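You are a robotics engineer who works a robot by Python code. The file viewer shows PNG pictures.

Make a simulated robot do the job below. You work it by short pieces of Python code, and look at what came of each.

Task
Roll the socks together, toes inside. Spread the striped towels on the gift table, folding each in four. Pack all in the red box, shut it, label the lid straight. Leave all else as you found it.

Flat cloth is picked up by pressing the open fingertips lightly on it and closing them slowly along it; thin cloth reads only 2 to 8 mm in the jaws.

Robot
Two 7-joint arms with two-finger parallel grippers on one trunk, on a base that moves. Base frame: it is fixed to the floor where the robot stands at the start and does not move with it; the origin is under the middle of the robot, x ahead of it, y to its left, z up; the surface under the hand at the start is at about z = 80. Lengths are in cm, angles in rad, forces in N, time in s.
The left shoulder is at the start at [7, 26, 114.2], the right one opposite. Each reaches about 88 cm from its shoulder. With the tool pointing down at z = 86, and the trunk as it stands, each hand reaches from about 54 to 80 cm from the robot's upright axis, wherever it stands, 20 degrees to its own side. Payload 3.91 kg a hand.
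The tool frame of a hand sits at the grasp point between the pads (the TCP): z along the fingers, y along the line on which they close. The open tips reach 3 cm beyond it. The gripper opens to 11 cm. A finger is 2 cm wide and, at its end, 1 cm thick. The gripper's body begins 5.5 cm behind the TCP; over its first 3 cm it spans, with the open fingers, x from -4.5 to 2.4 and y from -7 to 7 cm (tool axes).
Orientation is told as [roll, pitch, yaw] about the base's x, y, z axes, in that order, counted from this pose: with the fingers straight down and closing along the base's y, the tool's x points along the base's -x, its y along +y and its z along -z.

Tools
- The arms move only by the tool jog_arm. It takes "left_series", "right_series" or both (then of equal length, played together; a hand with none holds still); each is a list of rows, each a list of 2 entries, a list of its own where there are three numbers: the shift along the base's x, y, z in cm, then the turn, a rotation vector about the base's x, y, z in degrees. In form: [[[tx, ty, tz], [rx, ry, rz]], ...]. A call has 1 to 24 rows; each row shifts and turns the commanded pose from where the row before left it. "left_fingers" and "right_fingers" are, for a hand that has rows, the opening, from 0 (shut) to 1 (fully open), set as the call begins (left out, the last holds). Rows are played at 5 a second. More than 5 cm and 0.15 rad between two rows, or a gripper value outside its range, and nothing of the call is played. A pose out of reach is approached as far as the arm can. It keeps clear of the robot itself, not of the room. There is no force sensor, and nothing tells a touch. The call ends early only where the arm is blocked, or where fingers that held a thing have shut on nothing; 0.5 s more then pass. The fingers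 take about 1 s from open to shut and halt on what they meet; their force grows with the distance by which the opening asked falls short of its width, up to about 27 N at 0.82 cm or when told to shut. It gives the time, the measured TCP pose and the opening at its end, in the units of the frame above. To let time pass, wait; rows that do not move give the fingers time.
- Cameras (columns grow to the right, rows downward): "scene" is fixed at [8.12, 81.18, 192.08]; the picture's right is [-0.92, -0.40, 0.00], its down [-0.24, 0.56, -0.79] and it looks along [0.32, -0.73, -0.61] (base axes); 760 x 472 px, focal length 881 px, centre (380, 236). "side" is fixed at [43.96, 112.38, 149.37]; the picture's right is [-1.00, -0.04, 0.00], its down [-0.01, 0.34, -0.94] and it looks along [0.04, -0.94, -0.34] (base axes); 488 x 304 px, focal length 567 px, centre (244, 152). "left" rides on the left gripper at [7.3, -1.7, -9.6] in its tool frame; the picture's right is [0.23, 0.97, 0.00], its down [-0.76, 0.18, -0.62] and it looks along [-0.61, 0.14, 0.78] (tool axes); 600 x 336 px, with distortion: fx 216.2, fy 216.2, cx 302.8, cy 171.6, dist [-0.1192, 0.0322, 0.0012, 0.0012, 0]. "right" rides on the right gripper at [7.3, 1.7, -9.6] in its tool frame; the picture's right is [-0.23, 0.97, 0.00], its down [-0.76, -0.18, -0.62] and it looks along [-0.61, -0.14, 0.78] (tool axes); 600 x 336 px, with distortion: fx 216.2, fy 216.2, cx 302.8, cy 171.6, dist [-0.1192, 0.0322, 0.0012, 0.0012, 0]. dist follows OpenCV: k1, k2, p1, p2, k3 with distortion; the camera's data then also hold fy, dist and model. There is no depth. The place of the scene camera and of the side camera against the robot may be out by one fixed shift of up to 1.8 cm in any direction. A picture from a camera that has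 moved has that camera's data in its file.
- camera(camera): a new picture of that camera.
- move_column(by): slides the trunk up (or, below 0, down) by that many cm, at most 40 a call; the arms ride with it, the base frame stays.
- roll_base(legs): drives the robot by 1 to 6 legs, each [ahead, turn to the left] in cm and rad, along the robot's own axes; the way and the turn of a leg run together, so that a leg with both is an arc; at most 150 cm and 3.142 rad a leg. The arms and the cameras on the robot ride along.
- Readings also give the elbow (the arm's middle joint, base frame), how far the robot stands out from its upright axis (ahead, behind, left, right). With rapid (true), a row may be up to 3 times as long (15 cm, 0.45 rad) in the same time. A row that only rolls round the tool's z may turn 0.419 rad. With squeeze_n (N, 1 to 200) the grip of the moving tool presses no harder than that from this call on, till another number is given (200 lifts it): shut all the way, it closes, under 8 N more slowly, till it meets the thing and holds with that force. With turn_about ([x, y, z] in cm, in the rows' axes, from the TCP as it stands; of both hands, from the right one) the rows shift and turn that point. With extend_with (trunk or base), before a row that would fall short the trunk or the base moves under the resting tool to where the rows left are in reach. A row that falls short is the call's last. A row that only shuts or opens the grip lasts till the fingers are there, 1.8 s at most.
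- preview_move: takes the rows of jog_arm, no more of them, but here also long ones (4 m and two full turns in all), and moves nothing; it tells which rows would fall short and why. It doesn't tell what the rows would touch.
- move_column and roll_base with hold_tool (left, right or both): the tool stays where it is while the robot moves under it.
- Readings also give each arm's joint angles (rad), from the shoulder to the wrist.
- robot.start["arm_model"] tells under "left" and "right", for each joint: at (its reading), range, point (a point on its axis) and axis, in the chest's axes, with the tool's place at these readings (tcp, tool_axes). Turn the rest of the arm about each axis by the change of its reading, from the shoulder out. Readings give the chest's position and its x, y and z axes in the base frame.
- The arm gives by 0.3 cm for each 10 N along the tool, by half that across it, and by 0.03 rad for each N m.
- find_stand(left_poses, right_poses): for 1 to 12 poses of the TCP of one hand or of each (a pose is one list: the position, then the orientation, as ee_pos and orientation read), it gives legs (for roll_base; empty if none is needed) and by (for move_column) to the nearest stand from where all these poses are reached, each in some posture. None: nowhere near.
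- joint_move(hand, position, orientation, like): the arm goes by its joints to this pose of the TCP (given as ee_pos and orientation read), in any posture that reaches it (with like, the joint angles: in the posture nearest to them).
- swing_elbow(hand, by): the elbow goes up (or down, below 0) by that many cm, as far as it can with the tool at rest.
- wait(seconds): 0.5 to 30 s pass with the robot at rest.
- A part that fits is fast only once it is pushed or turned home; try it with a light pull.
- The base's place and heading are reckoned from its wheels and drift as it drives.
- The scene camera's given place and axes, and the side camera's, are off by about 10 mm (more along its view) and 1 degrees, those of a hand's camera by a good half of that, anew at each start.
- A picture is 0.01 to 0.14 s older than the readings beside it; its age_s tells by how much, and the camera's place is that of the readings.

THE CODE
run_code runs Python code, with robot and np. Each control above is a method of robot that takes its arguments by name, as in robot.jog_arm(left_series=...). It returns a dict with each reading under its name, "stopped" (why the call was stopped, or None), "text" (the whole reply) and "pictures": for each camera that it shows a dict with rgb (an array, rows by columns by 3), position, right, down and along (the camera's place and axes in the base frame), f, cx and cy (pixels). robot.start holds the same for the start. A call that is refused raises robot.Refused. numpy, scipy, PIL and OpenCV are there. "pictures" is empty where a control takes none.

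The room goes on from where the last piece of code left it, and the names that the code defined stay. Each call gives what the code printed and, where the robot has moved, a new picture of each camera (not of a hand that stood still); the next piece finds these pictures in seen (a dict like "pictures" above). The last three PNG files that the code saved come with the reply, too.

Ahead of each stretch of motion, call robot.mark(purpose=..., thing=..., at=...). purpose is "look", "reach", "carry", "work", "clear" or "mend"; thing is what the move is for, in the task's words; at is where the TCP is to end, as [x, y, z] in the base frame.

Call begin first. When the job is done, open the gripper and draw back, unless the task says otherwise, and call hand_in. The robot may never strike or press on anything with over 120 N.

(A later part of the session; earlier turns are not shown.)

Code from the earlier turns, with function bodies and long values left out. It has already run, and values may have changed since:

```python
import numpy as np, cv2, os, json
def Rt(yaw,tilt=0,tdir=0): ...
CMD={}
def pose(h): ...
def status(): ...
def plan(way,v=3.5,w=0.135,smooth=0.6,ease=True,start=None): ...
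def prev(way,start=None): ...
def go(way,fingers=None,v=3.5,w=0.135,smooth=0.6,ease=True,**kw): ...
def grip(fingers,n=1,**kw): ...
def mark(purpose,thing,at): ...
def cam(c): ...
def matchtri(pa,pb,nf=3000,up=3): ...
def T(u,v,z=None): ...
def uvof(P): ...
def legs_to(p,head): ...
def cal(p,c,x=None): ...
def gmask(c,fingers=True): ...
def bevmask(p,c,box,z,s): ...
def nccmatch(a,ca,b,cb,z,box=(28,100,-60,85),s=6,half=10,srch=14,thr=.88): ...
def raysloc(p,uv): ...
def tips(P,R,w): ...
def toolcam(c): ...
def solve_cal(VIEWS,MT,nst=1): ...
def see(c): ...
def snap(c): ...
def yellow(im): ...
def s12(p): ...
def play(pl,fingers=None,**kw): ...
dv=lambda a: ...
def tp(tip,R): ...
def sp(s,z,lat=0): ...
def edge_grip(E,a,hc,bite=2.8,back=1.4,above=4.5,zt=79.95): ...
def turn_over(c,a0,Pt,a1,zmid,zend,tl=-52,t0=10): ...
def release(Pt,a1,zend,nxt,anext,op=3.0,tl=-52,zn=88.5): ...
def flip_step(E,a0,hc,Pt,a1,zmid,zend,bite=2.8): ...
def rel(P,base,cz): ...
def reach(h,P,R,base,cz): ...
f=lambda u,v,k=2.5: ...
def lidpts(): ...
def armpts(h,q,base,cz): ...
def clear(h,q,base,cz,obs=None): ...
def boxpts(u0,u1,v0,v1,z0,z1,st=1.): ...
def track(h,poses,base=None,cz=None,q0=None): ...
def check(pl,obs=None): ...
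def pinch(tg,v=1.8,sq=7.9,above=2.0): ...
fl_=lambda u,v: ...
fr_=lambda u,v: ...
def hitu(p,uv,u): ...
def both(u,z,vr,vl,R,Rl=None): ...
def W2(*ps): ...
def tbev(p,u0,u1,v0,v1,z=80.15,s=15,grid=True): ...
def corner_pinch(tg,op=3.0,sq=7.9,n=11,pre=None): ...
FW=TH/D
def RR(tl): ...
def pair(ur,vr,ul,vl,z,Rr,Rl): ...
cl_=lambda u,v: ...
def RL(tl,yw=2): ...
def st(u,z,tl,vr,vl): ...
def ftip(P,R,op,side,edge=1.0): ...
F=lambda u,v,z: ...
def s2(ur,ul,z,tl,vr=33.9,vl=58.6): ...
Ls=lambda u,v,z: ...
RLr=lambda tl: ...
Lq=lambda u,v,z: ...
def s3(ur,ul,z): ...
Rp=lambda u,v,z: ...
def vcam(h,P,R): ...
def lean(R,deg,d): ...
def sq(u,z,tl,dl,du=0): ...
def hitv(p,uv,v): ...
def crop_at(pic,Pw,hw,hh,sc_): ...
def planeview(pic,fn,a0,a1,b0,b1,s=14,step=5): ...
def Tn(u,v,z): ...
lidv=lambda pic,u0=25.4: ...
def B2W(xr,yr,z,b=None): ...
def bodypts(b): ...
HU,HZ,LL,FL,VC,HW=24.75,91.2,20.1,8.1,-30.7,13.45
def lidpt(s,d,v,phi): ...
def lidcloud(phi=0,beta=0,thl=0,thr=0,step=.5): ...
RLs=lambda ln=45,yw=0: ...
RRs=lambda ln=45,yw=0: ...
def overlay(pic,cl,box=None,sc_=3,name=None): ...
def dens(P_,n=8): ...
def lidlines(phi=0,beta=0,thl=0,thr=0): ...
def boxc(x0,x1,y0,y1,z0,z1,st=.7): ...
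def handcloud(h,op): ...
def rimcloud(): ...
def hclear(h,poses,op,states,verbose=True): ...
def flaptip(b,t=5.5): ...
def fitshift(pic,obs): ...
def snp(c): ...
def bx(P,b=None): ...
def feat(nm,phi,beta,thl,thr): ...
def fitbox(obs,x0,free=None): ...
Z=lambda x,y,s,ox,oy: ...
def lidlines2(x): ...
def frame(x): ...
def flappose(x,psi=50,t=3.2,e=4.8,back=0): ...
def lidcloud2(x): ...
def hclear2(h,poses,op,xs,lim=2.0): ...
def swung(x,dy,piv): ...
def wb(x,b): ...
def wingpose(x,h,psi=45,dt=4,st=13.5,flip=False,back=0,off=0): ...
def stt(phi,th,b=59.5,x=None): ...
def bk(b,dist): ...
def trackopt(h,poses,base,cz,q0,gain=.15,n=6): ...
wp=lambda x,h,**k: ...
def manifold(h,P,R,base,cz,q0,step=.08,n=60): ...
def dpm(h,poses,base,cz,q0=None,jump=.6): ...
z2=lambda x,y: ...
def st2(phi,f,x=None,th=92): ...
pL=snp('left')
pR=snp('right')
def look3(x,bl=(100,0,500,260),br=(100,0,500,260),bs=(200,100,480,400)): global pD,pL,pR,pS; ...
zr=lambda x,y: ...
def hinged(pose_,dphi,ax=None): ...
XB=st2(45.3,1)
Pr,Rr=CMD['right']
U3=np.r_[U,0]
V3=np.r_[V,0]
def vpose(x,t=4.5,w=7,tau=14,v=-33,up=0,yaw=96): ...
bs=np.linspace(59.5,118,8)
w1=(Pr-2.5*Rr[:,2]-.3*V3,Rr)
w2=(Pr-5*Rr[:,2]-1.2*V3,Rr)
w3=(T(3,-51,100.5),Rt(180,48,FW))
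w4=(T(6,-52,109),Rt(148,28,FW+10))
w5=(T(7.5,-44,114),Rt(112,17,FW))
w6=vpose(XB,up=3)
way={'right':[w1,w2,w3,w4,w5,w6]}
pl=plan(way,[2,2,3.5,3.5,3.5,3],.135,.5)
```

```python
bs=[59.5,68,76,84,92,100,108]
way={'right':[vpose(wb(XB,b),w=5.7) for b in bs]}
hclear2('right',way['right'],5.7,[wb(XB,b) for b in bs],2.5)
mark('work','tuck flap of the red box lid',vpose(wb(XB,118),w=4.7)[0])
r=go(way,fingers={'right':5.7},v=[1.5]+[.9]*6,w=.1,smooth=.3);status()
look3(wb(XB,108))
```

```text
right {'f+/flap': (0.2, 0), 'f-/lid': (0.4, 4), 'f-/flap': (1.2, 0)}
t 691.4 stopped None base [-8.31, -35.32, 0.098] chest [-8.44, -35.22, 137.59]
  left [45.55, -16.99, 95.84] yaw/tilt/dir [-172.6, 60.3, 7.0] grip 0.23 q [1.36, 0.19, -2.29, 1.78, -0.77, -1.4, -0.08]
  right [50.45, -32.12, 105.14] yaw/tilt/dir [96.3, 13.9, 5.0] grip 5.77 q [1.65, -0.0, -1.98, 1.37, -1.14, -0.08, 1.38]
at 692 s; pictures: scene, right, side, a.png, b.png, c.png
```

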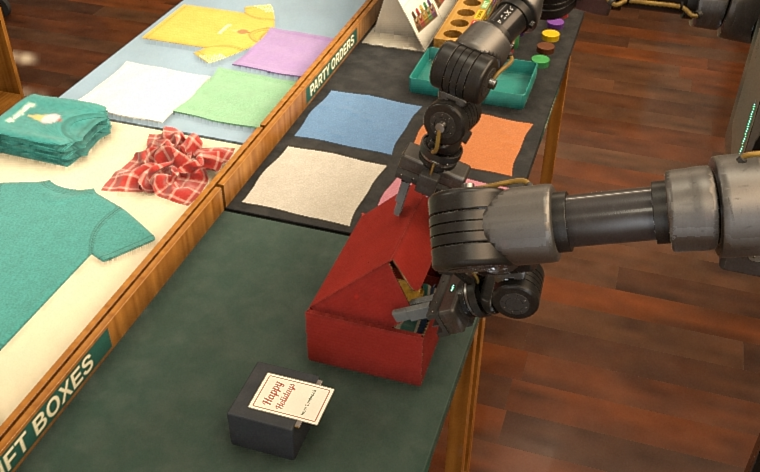

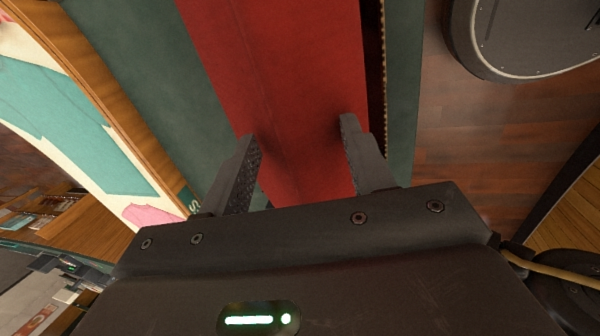

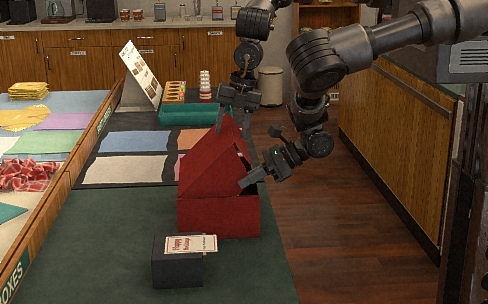

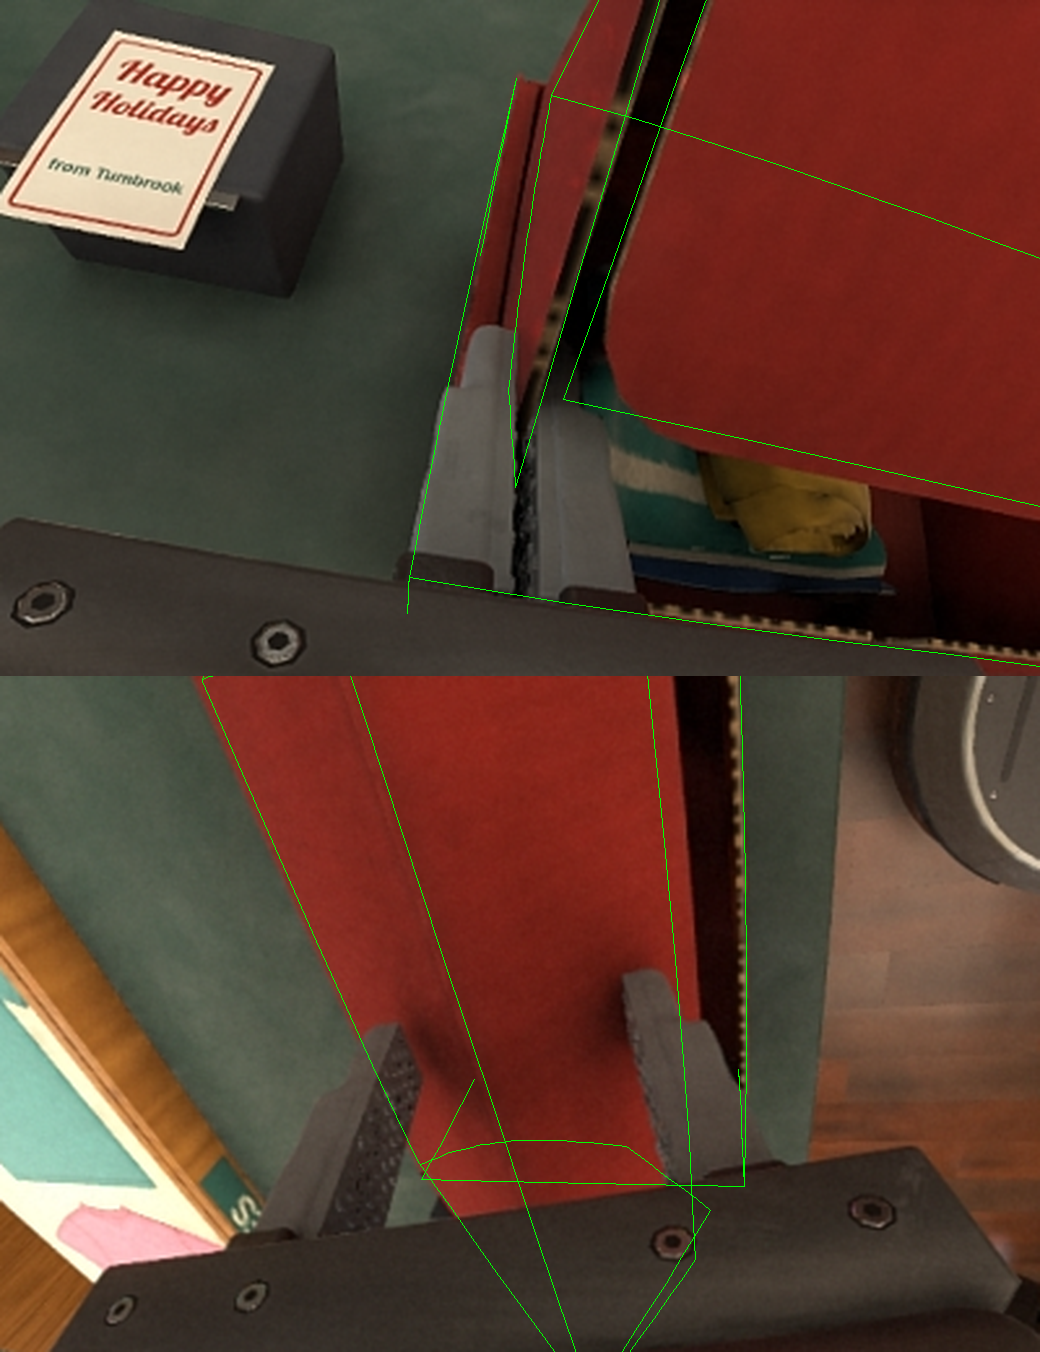

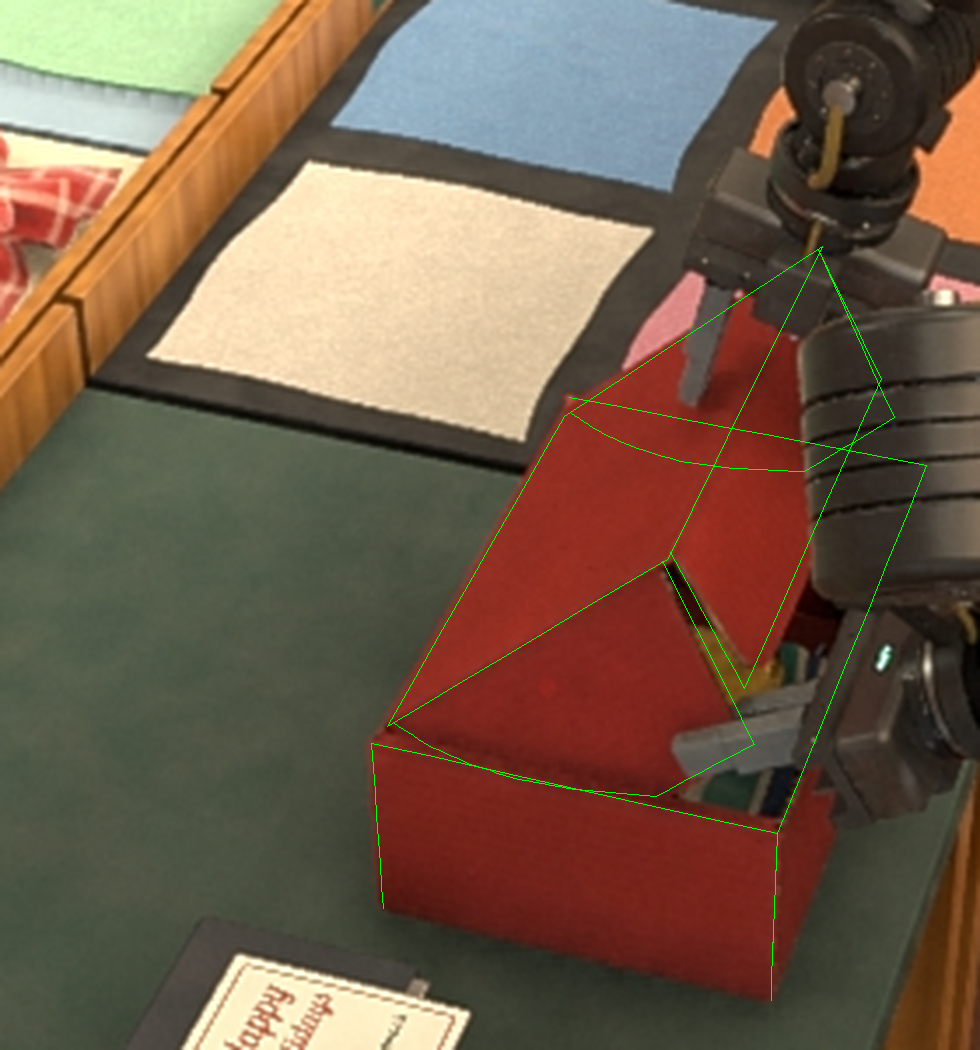

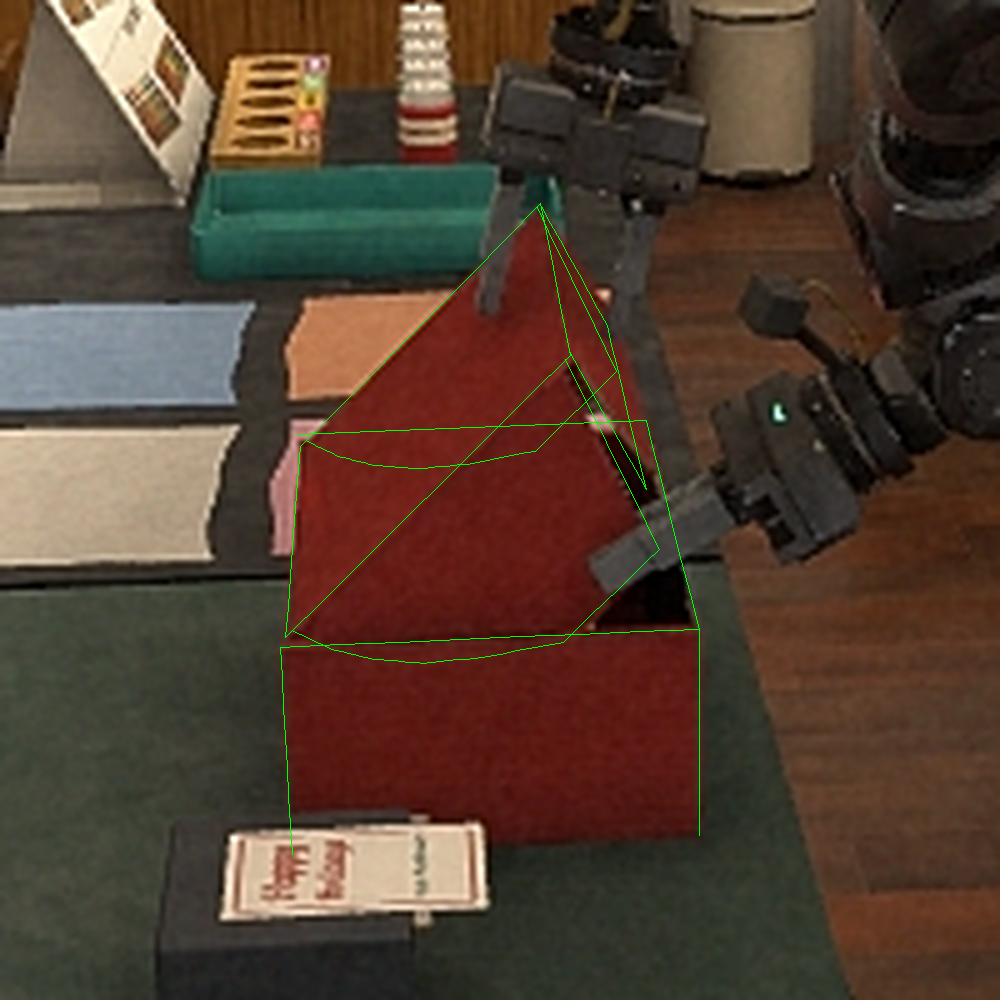

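```python
def fargap(x,P,R,w):
    o,s,d,ww=frame(x);j=R[:,1]*np.sign(R[:,1]@U3);F=P+3*R[:,2]+w/2*j
    return round(float(-(F-o)@d-.15),2),round(float(LL-(F-o)@s),2)
print(fargap(XB,*pose('right'),5.77))
for b in (118,121,124):
    for w in (4.2,4.6,5.0):
        print(b,w,fargap(XB,*vpose(wb(XB,b),w=w),w),(uvof(vpose(wb(XB,b),w=w)[0])-uvof(CMD['right'][0])).round(2))
L=[lidlines2(wb(XB,b))[1] for b in (100,104,108)]
overlay(pR,L,(300,0,420,200),6,'a.png');overlay(pL,L,(300,60,500,260),5,'b.png')
```

```text
(0.4, 3.99)
118 4.2 (-0.6, 4.16) [-0.01 -0.   -0.5 ]
118 4.6 (-0.26, 4.37) [ 0.19 -0.   -0.45]
118 5.0 (0.08, 4.58) [ 0.38 -0.   -0.4 ]
121 4.2 (-0.5, 4.37) [ 0.22 -0.   -0.57]
121 4.6 (-0.15, 4.58) [ 0.41 -0.   -0.52]
121 5.0 (0.19, 4.79) [ 0.6  -0.   -0.47]
124 4.2 (-0.38, 4.57) [ 0.45 -0.   -0.62]
124 4.6 (-0.03, 4.78) [ 0.64 -0.   -0.57]
124 5.0 (0.31, 4.99) [ 0.83 -0.   -0.53]
at 692 s; pictures: a.png, b.png
```

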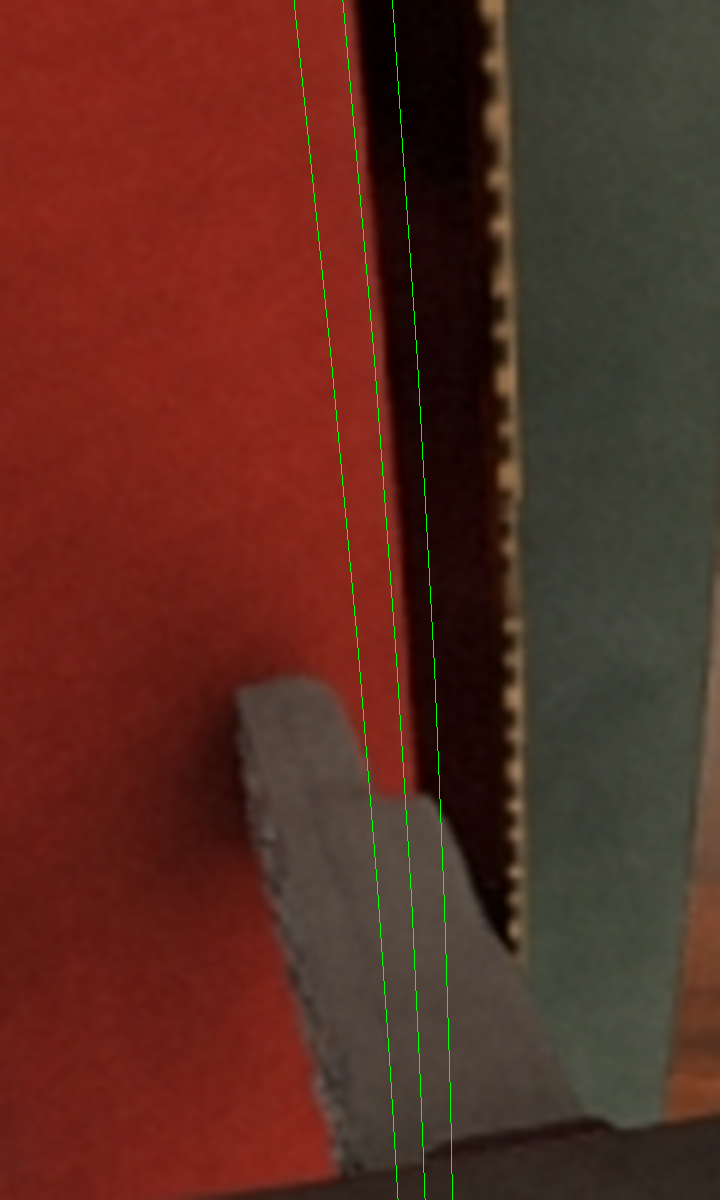

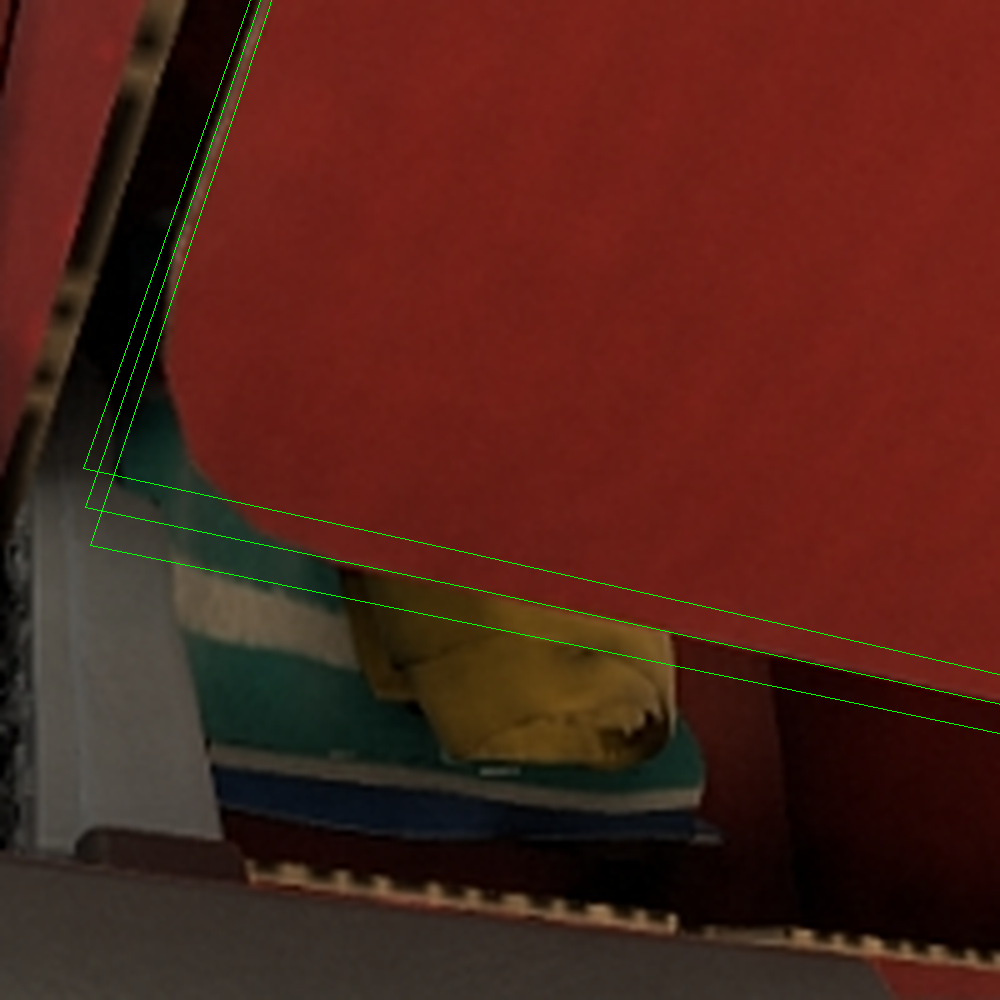

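```python
g=vpose(wb(XB,121),w=4.6)
r=play({'right':[CMD['right'],g,g]},{'right':4.6});status()
look3(wb(XB,117))
```

```text
t 692.2 stopped None base [-8.31, -35.32, 0.098] chest [-8.45, -35.24, 137.6]
  left [45.54, -16.98, 95.78] yaw/tilt/dir [-172.6, 60.5, 7.0] grip 0.23 q [1.36, 0.19, -2.29, 1.78, -0.77, -1.4, -0.08]
  right [50.97, -32.07, 104.85] yaw/tilt/dir [96.3, 14.5, 5.0] grip 4.73 q [1.64, -0.0, -1.98, 1.35, -1.13, -0.09, 1.36]
at 692 s; pictures: scene, right, side, a.png, b.png, c.png
```

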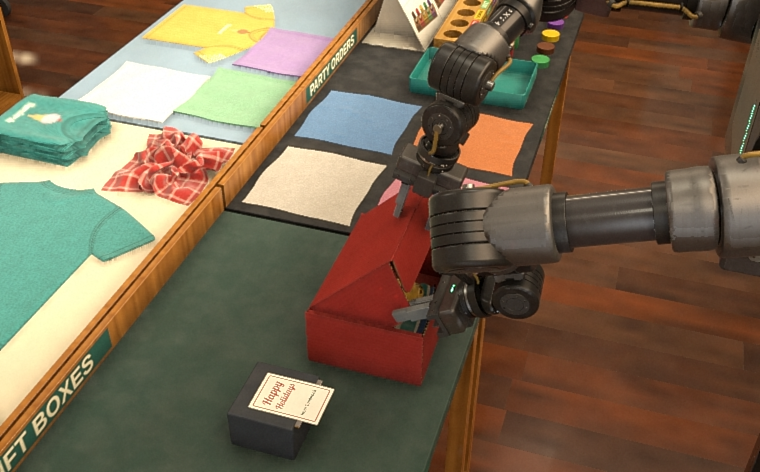

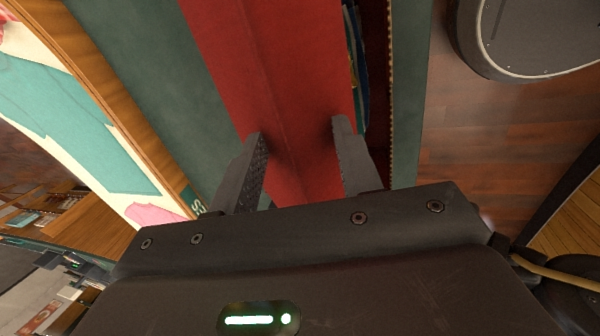

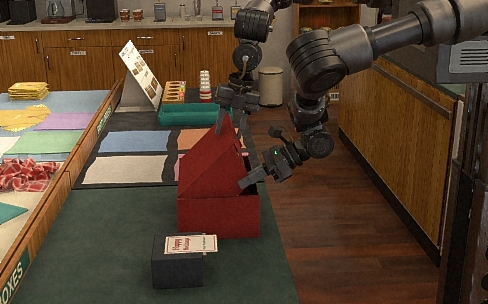

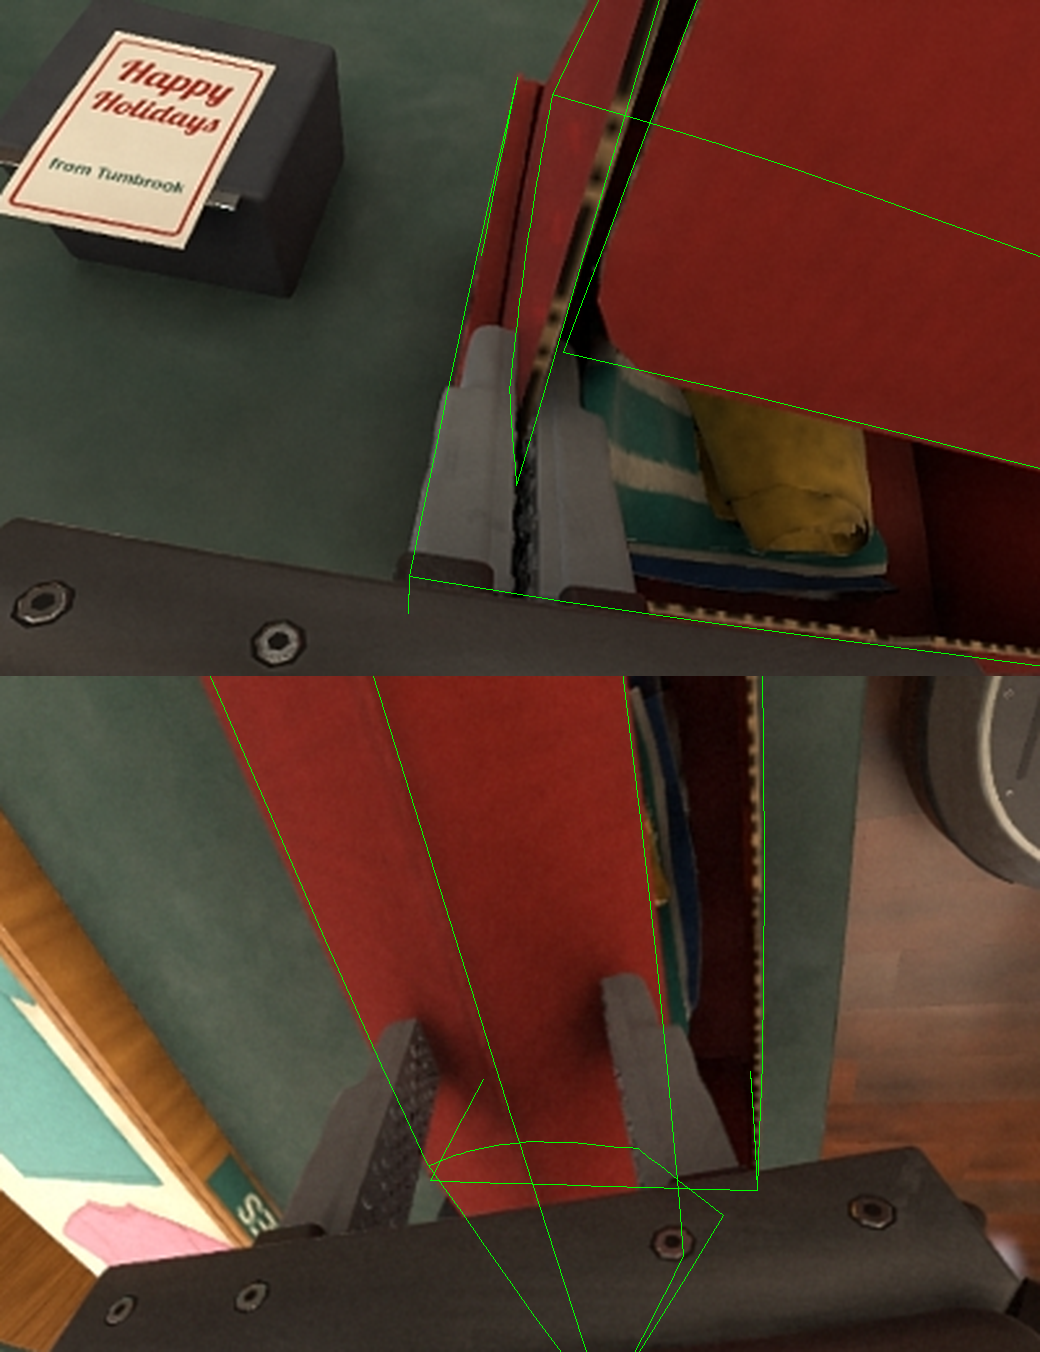

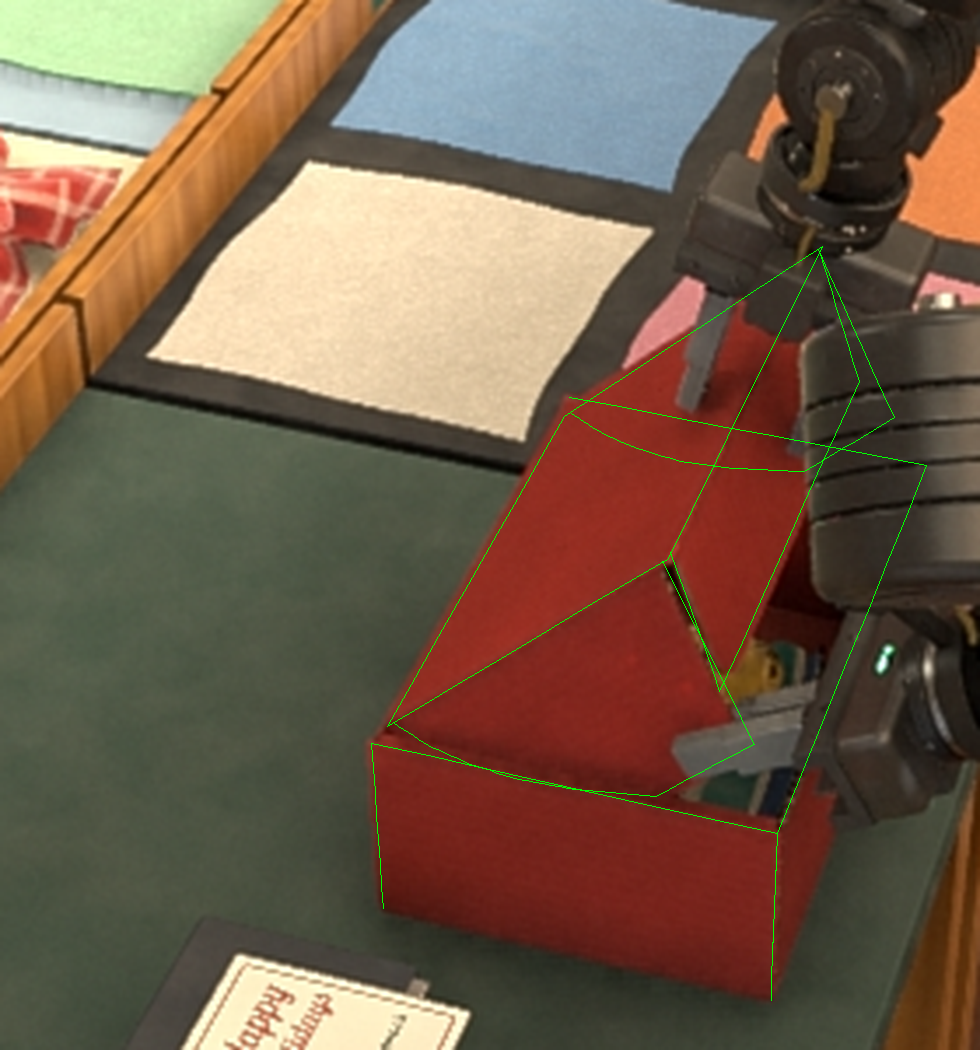

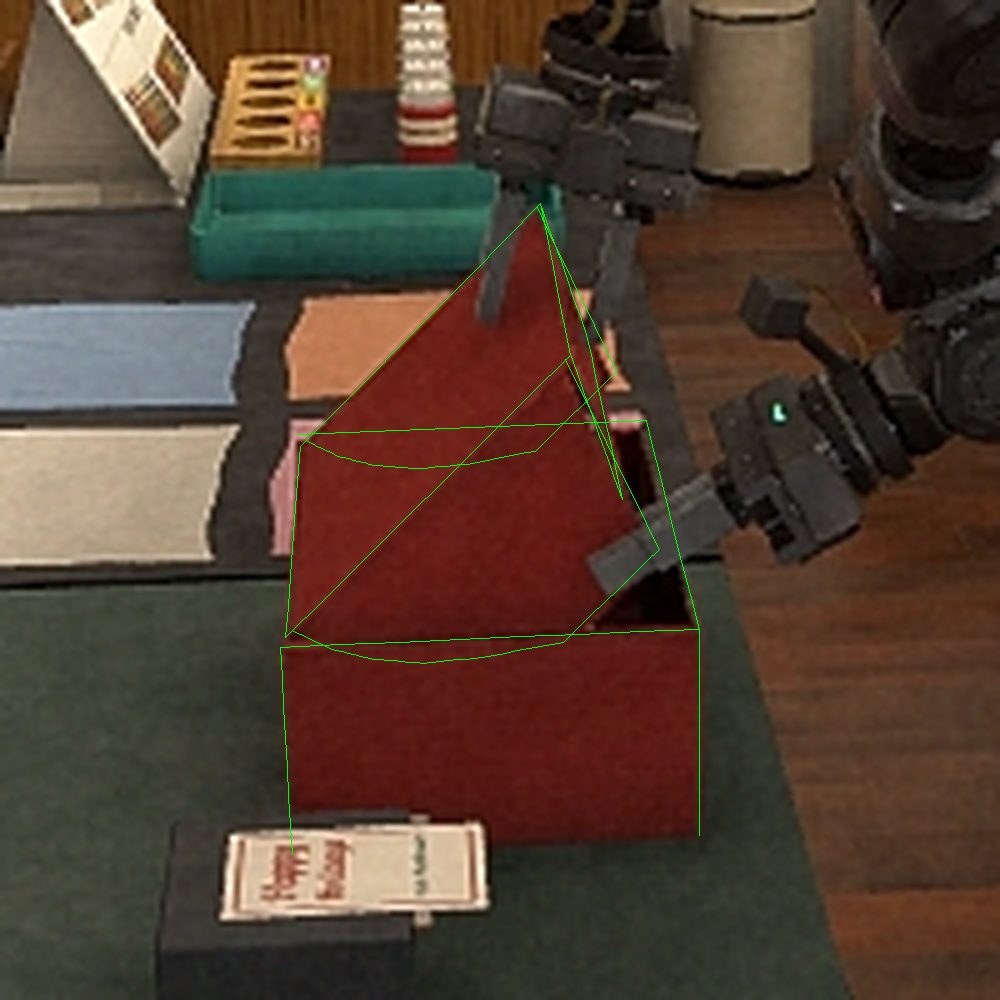

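```python
Pl,Rl=CMD['left']
lw=[(Pl-2.5*Rl[:,2]+.2*V3,Rl),(Pl-5*Rl[:,2]+1.0*V3,Rl),(T(2,-9.5,100.5),Rt(192,50,FW))]
t=prev({'left':lw});pl_=plan({'left':lw},[2,2,3.5],.135,.5);hclear2('left',pl_['left'],2.5,wb(XB,116),2.5)
mark('clear','left wing of the red box lid',lw[-1][0])
r=grip({'left':2.5},1);status()
look3(wb(XB,116))
```

```text
preview: every row is in reach
left {'f+/flap': (1.2, 0), 'f+/wl': (0.6, 2), 'f-/wl': (1.5, 0), 'f-/box': (2.0, 0)}
t 693.2 stopped None base [-8.31, -35.32, 0.098] chest [-8.5, -35.23, 137.6]
  left [45.44, -17.04, 95.89] yaw/tilt/dir [-172.6, 60.4, 6.0] grip 2.55 q [1.36, 0.19, -2.3, 1.79, -0.77, -1.4, -0.07]
  right [50.92, -32.07, 104.79] yaw/tilt/dir [96.3, 14.6, 5.0] grip 4.73 q [1.64, -0.0, -1.98, 1.35, -1.13, -0.09, 1.36]
at 693 s; pictures: scene, left, side, a.png, b.png, c.png
```

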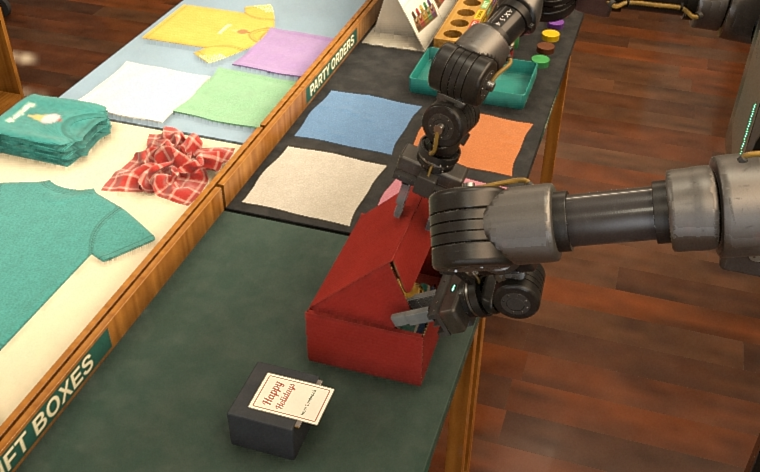

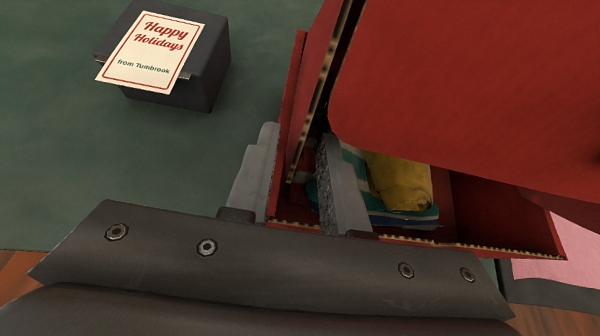

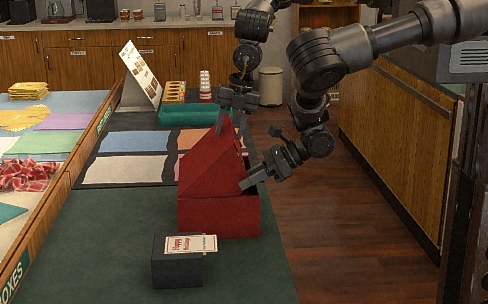

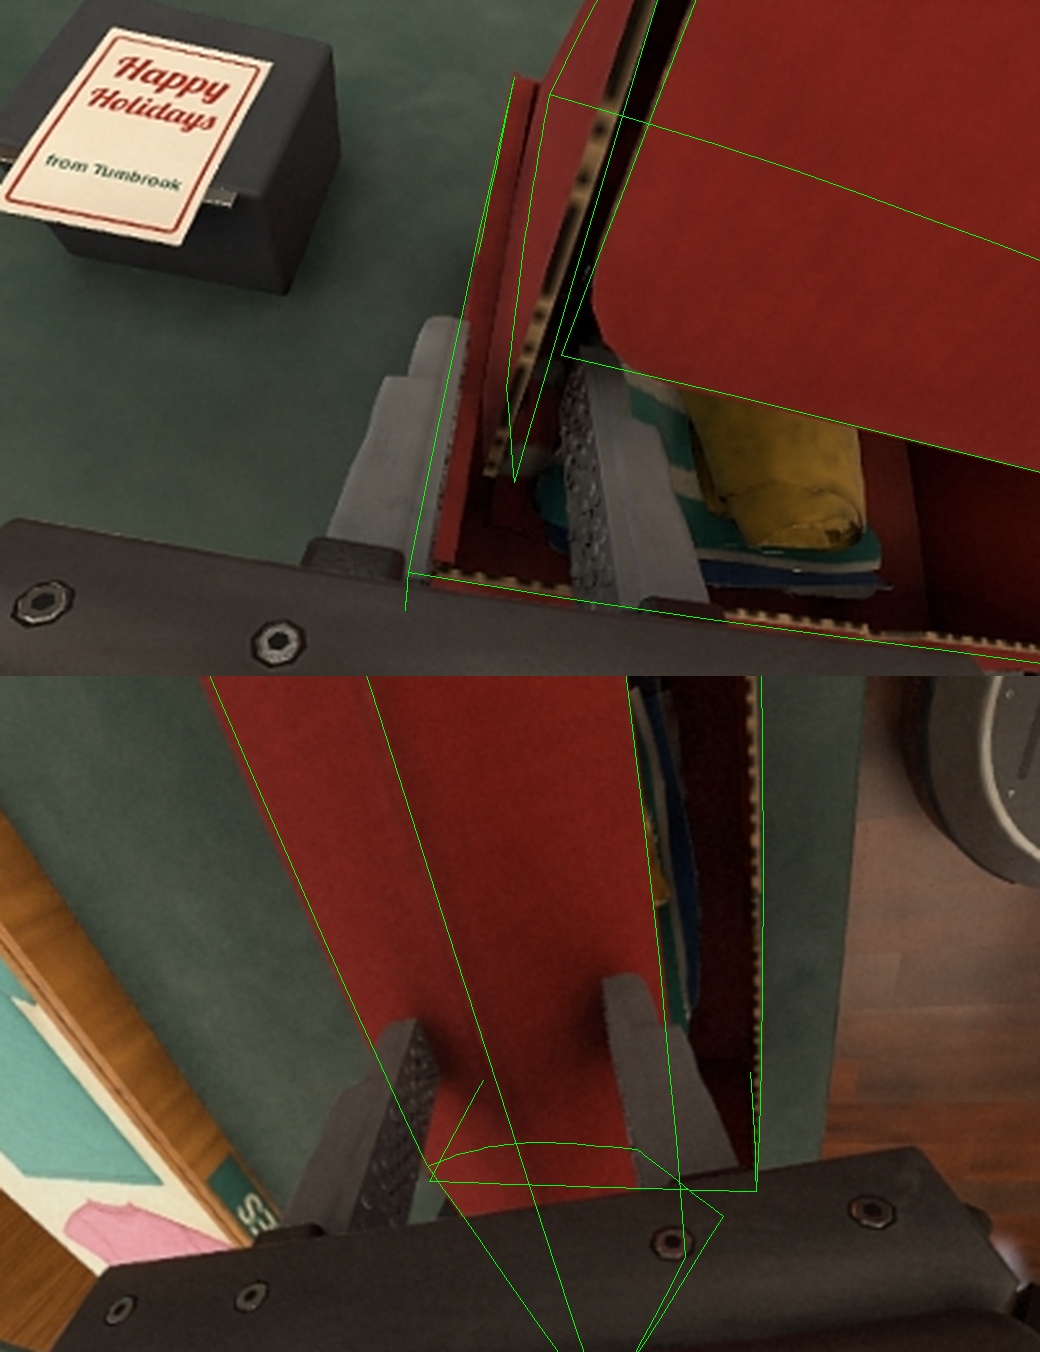

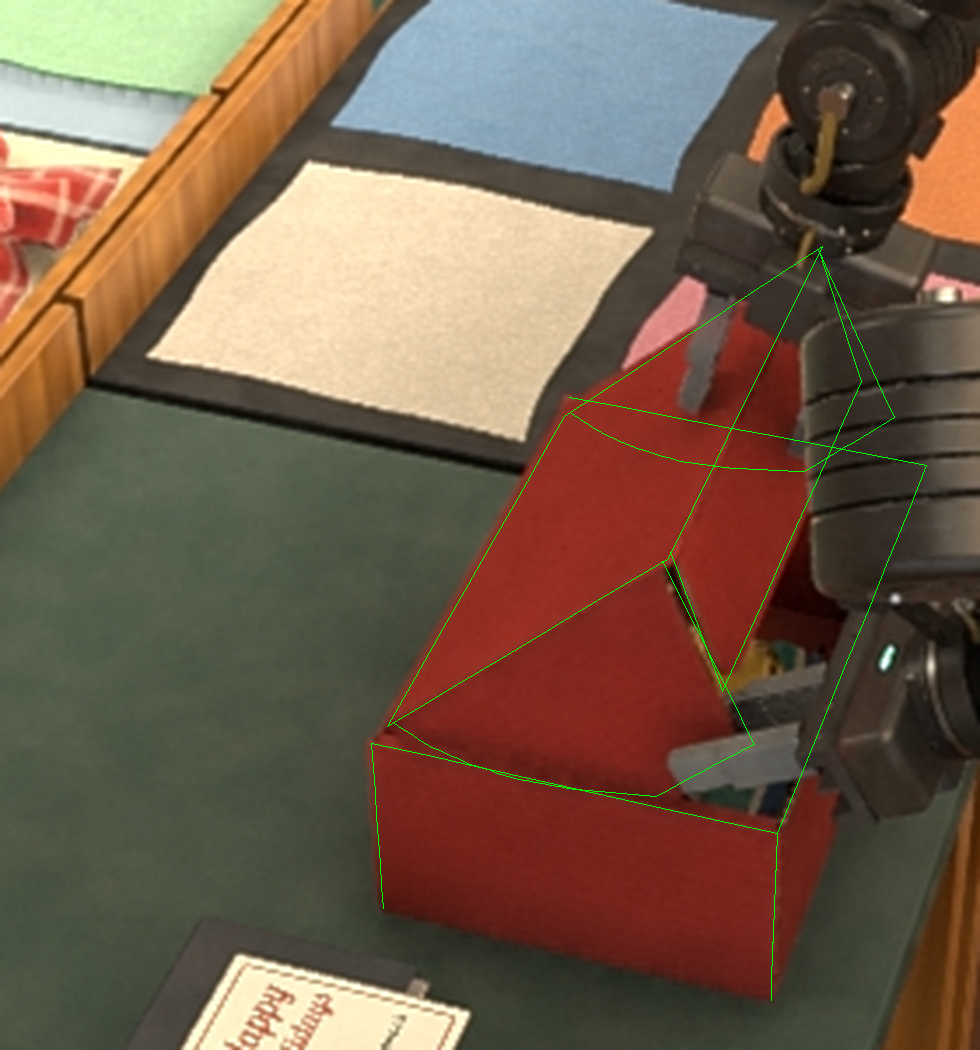

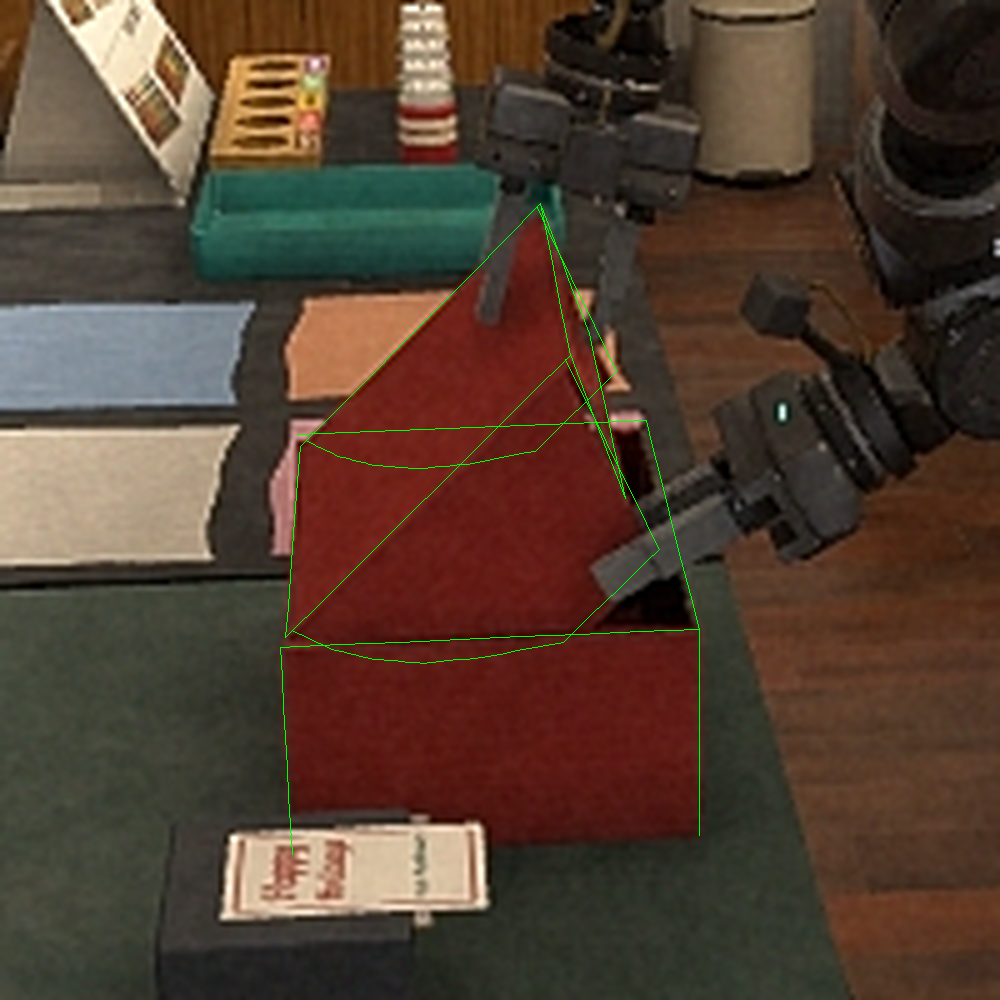

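```python
r=play(pl_,{'left':2.5})
o_,s_,d_,w_=frame(XB);AX=o_.copy()
C1=CMD['right']
way={'right':[hinged(C1,p) for p in np.linspace(0,17,5)[1:]]}
t=prev({'right':[hinged(C1,p) for p in np.linspace(0,27,7)[1:]]})
mark('work','lid of the red box',T(5.7,-33,94.4))
if 'every row' in t:
    r=go(way,fingers={'right':4.6},v=1.5,w=.08,smooth=.3);status()
    XC=wb(XB,116);XC[3]+=17;XC[5:7]=88
    look3(XC,bl=(200,0,600,260))
```

```text
preview: every row is in reach
t 697.1 stopped None base [-8.31, -35.32, 0.098] chest [-8.43, -35.2, 137.6]
  left [40.16, -9.46, 100.55] yaw/tilt/dir [-168.9, 50.2, 6.0] grip 2.55 q [1.28, 0.62, -1.93, 2.13, -0.89, -1.33, -0.3]
  right [47.68, -32.36, 99.95] yaw/tilt/dir [96.2, 31.4, 5.0] grip 4.73 q [1.56, -0.02, -2.1, 1.61, -1.08, -0.58, 1.63]
at 697 s; pictures: scene, right, left, side, a.png, b.png, c.png
```

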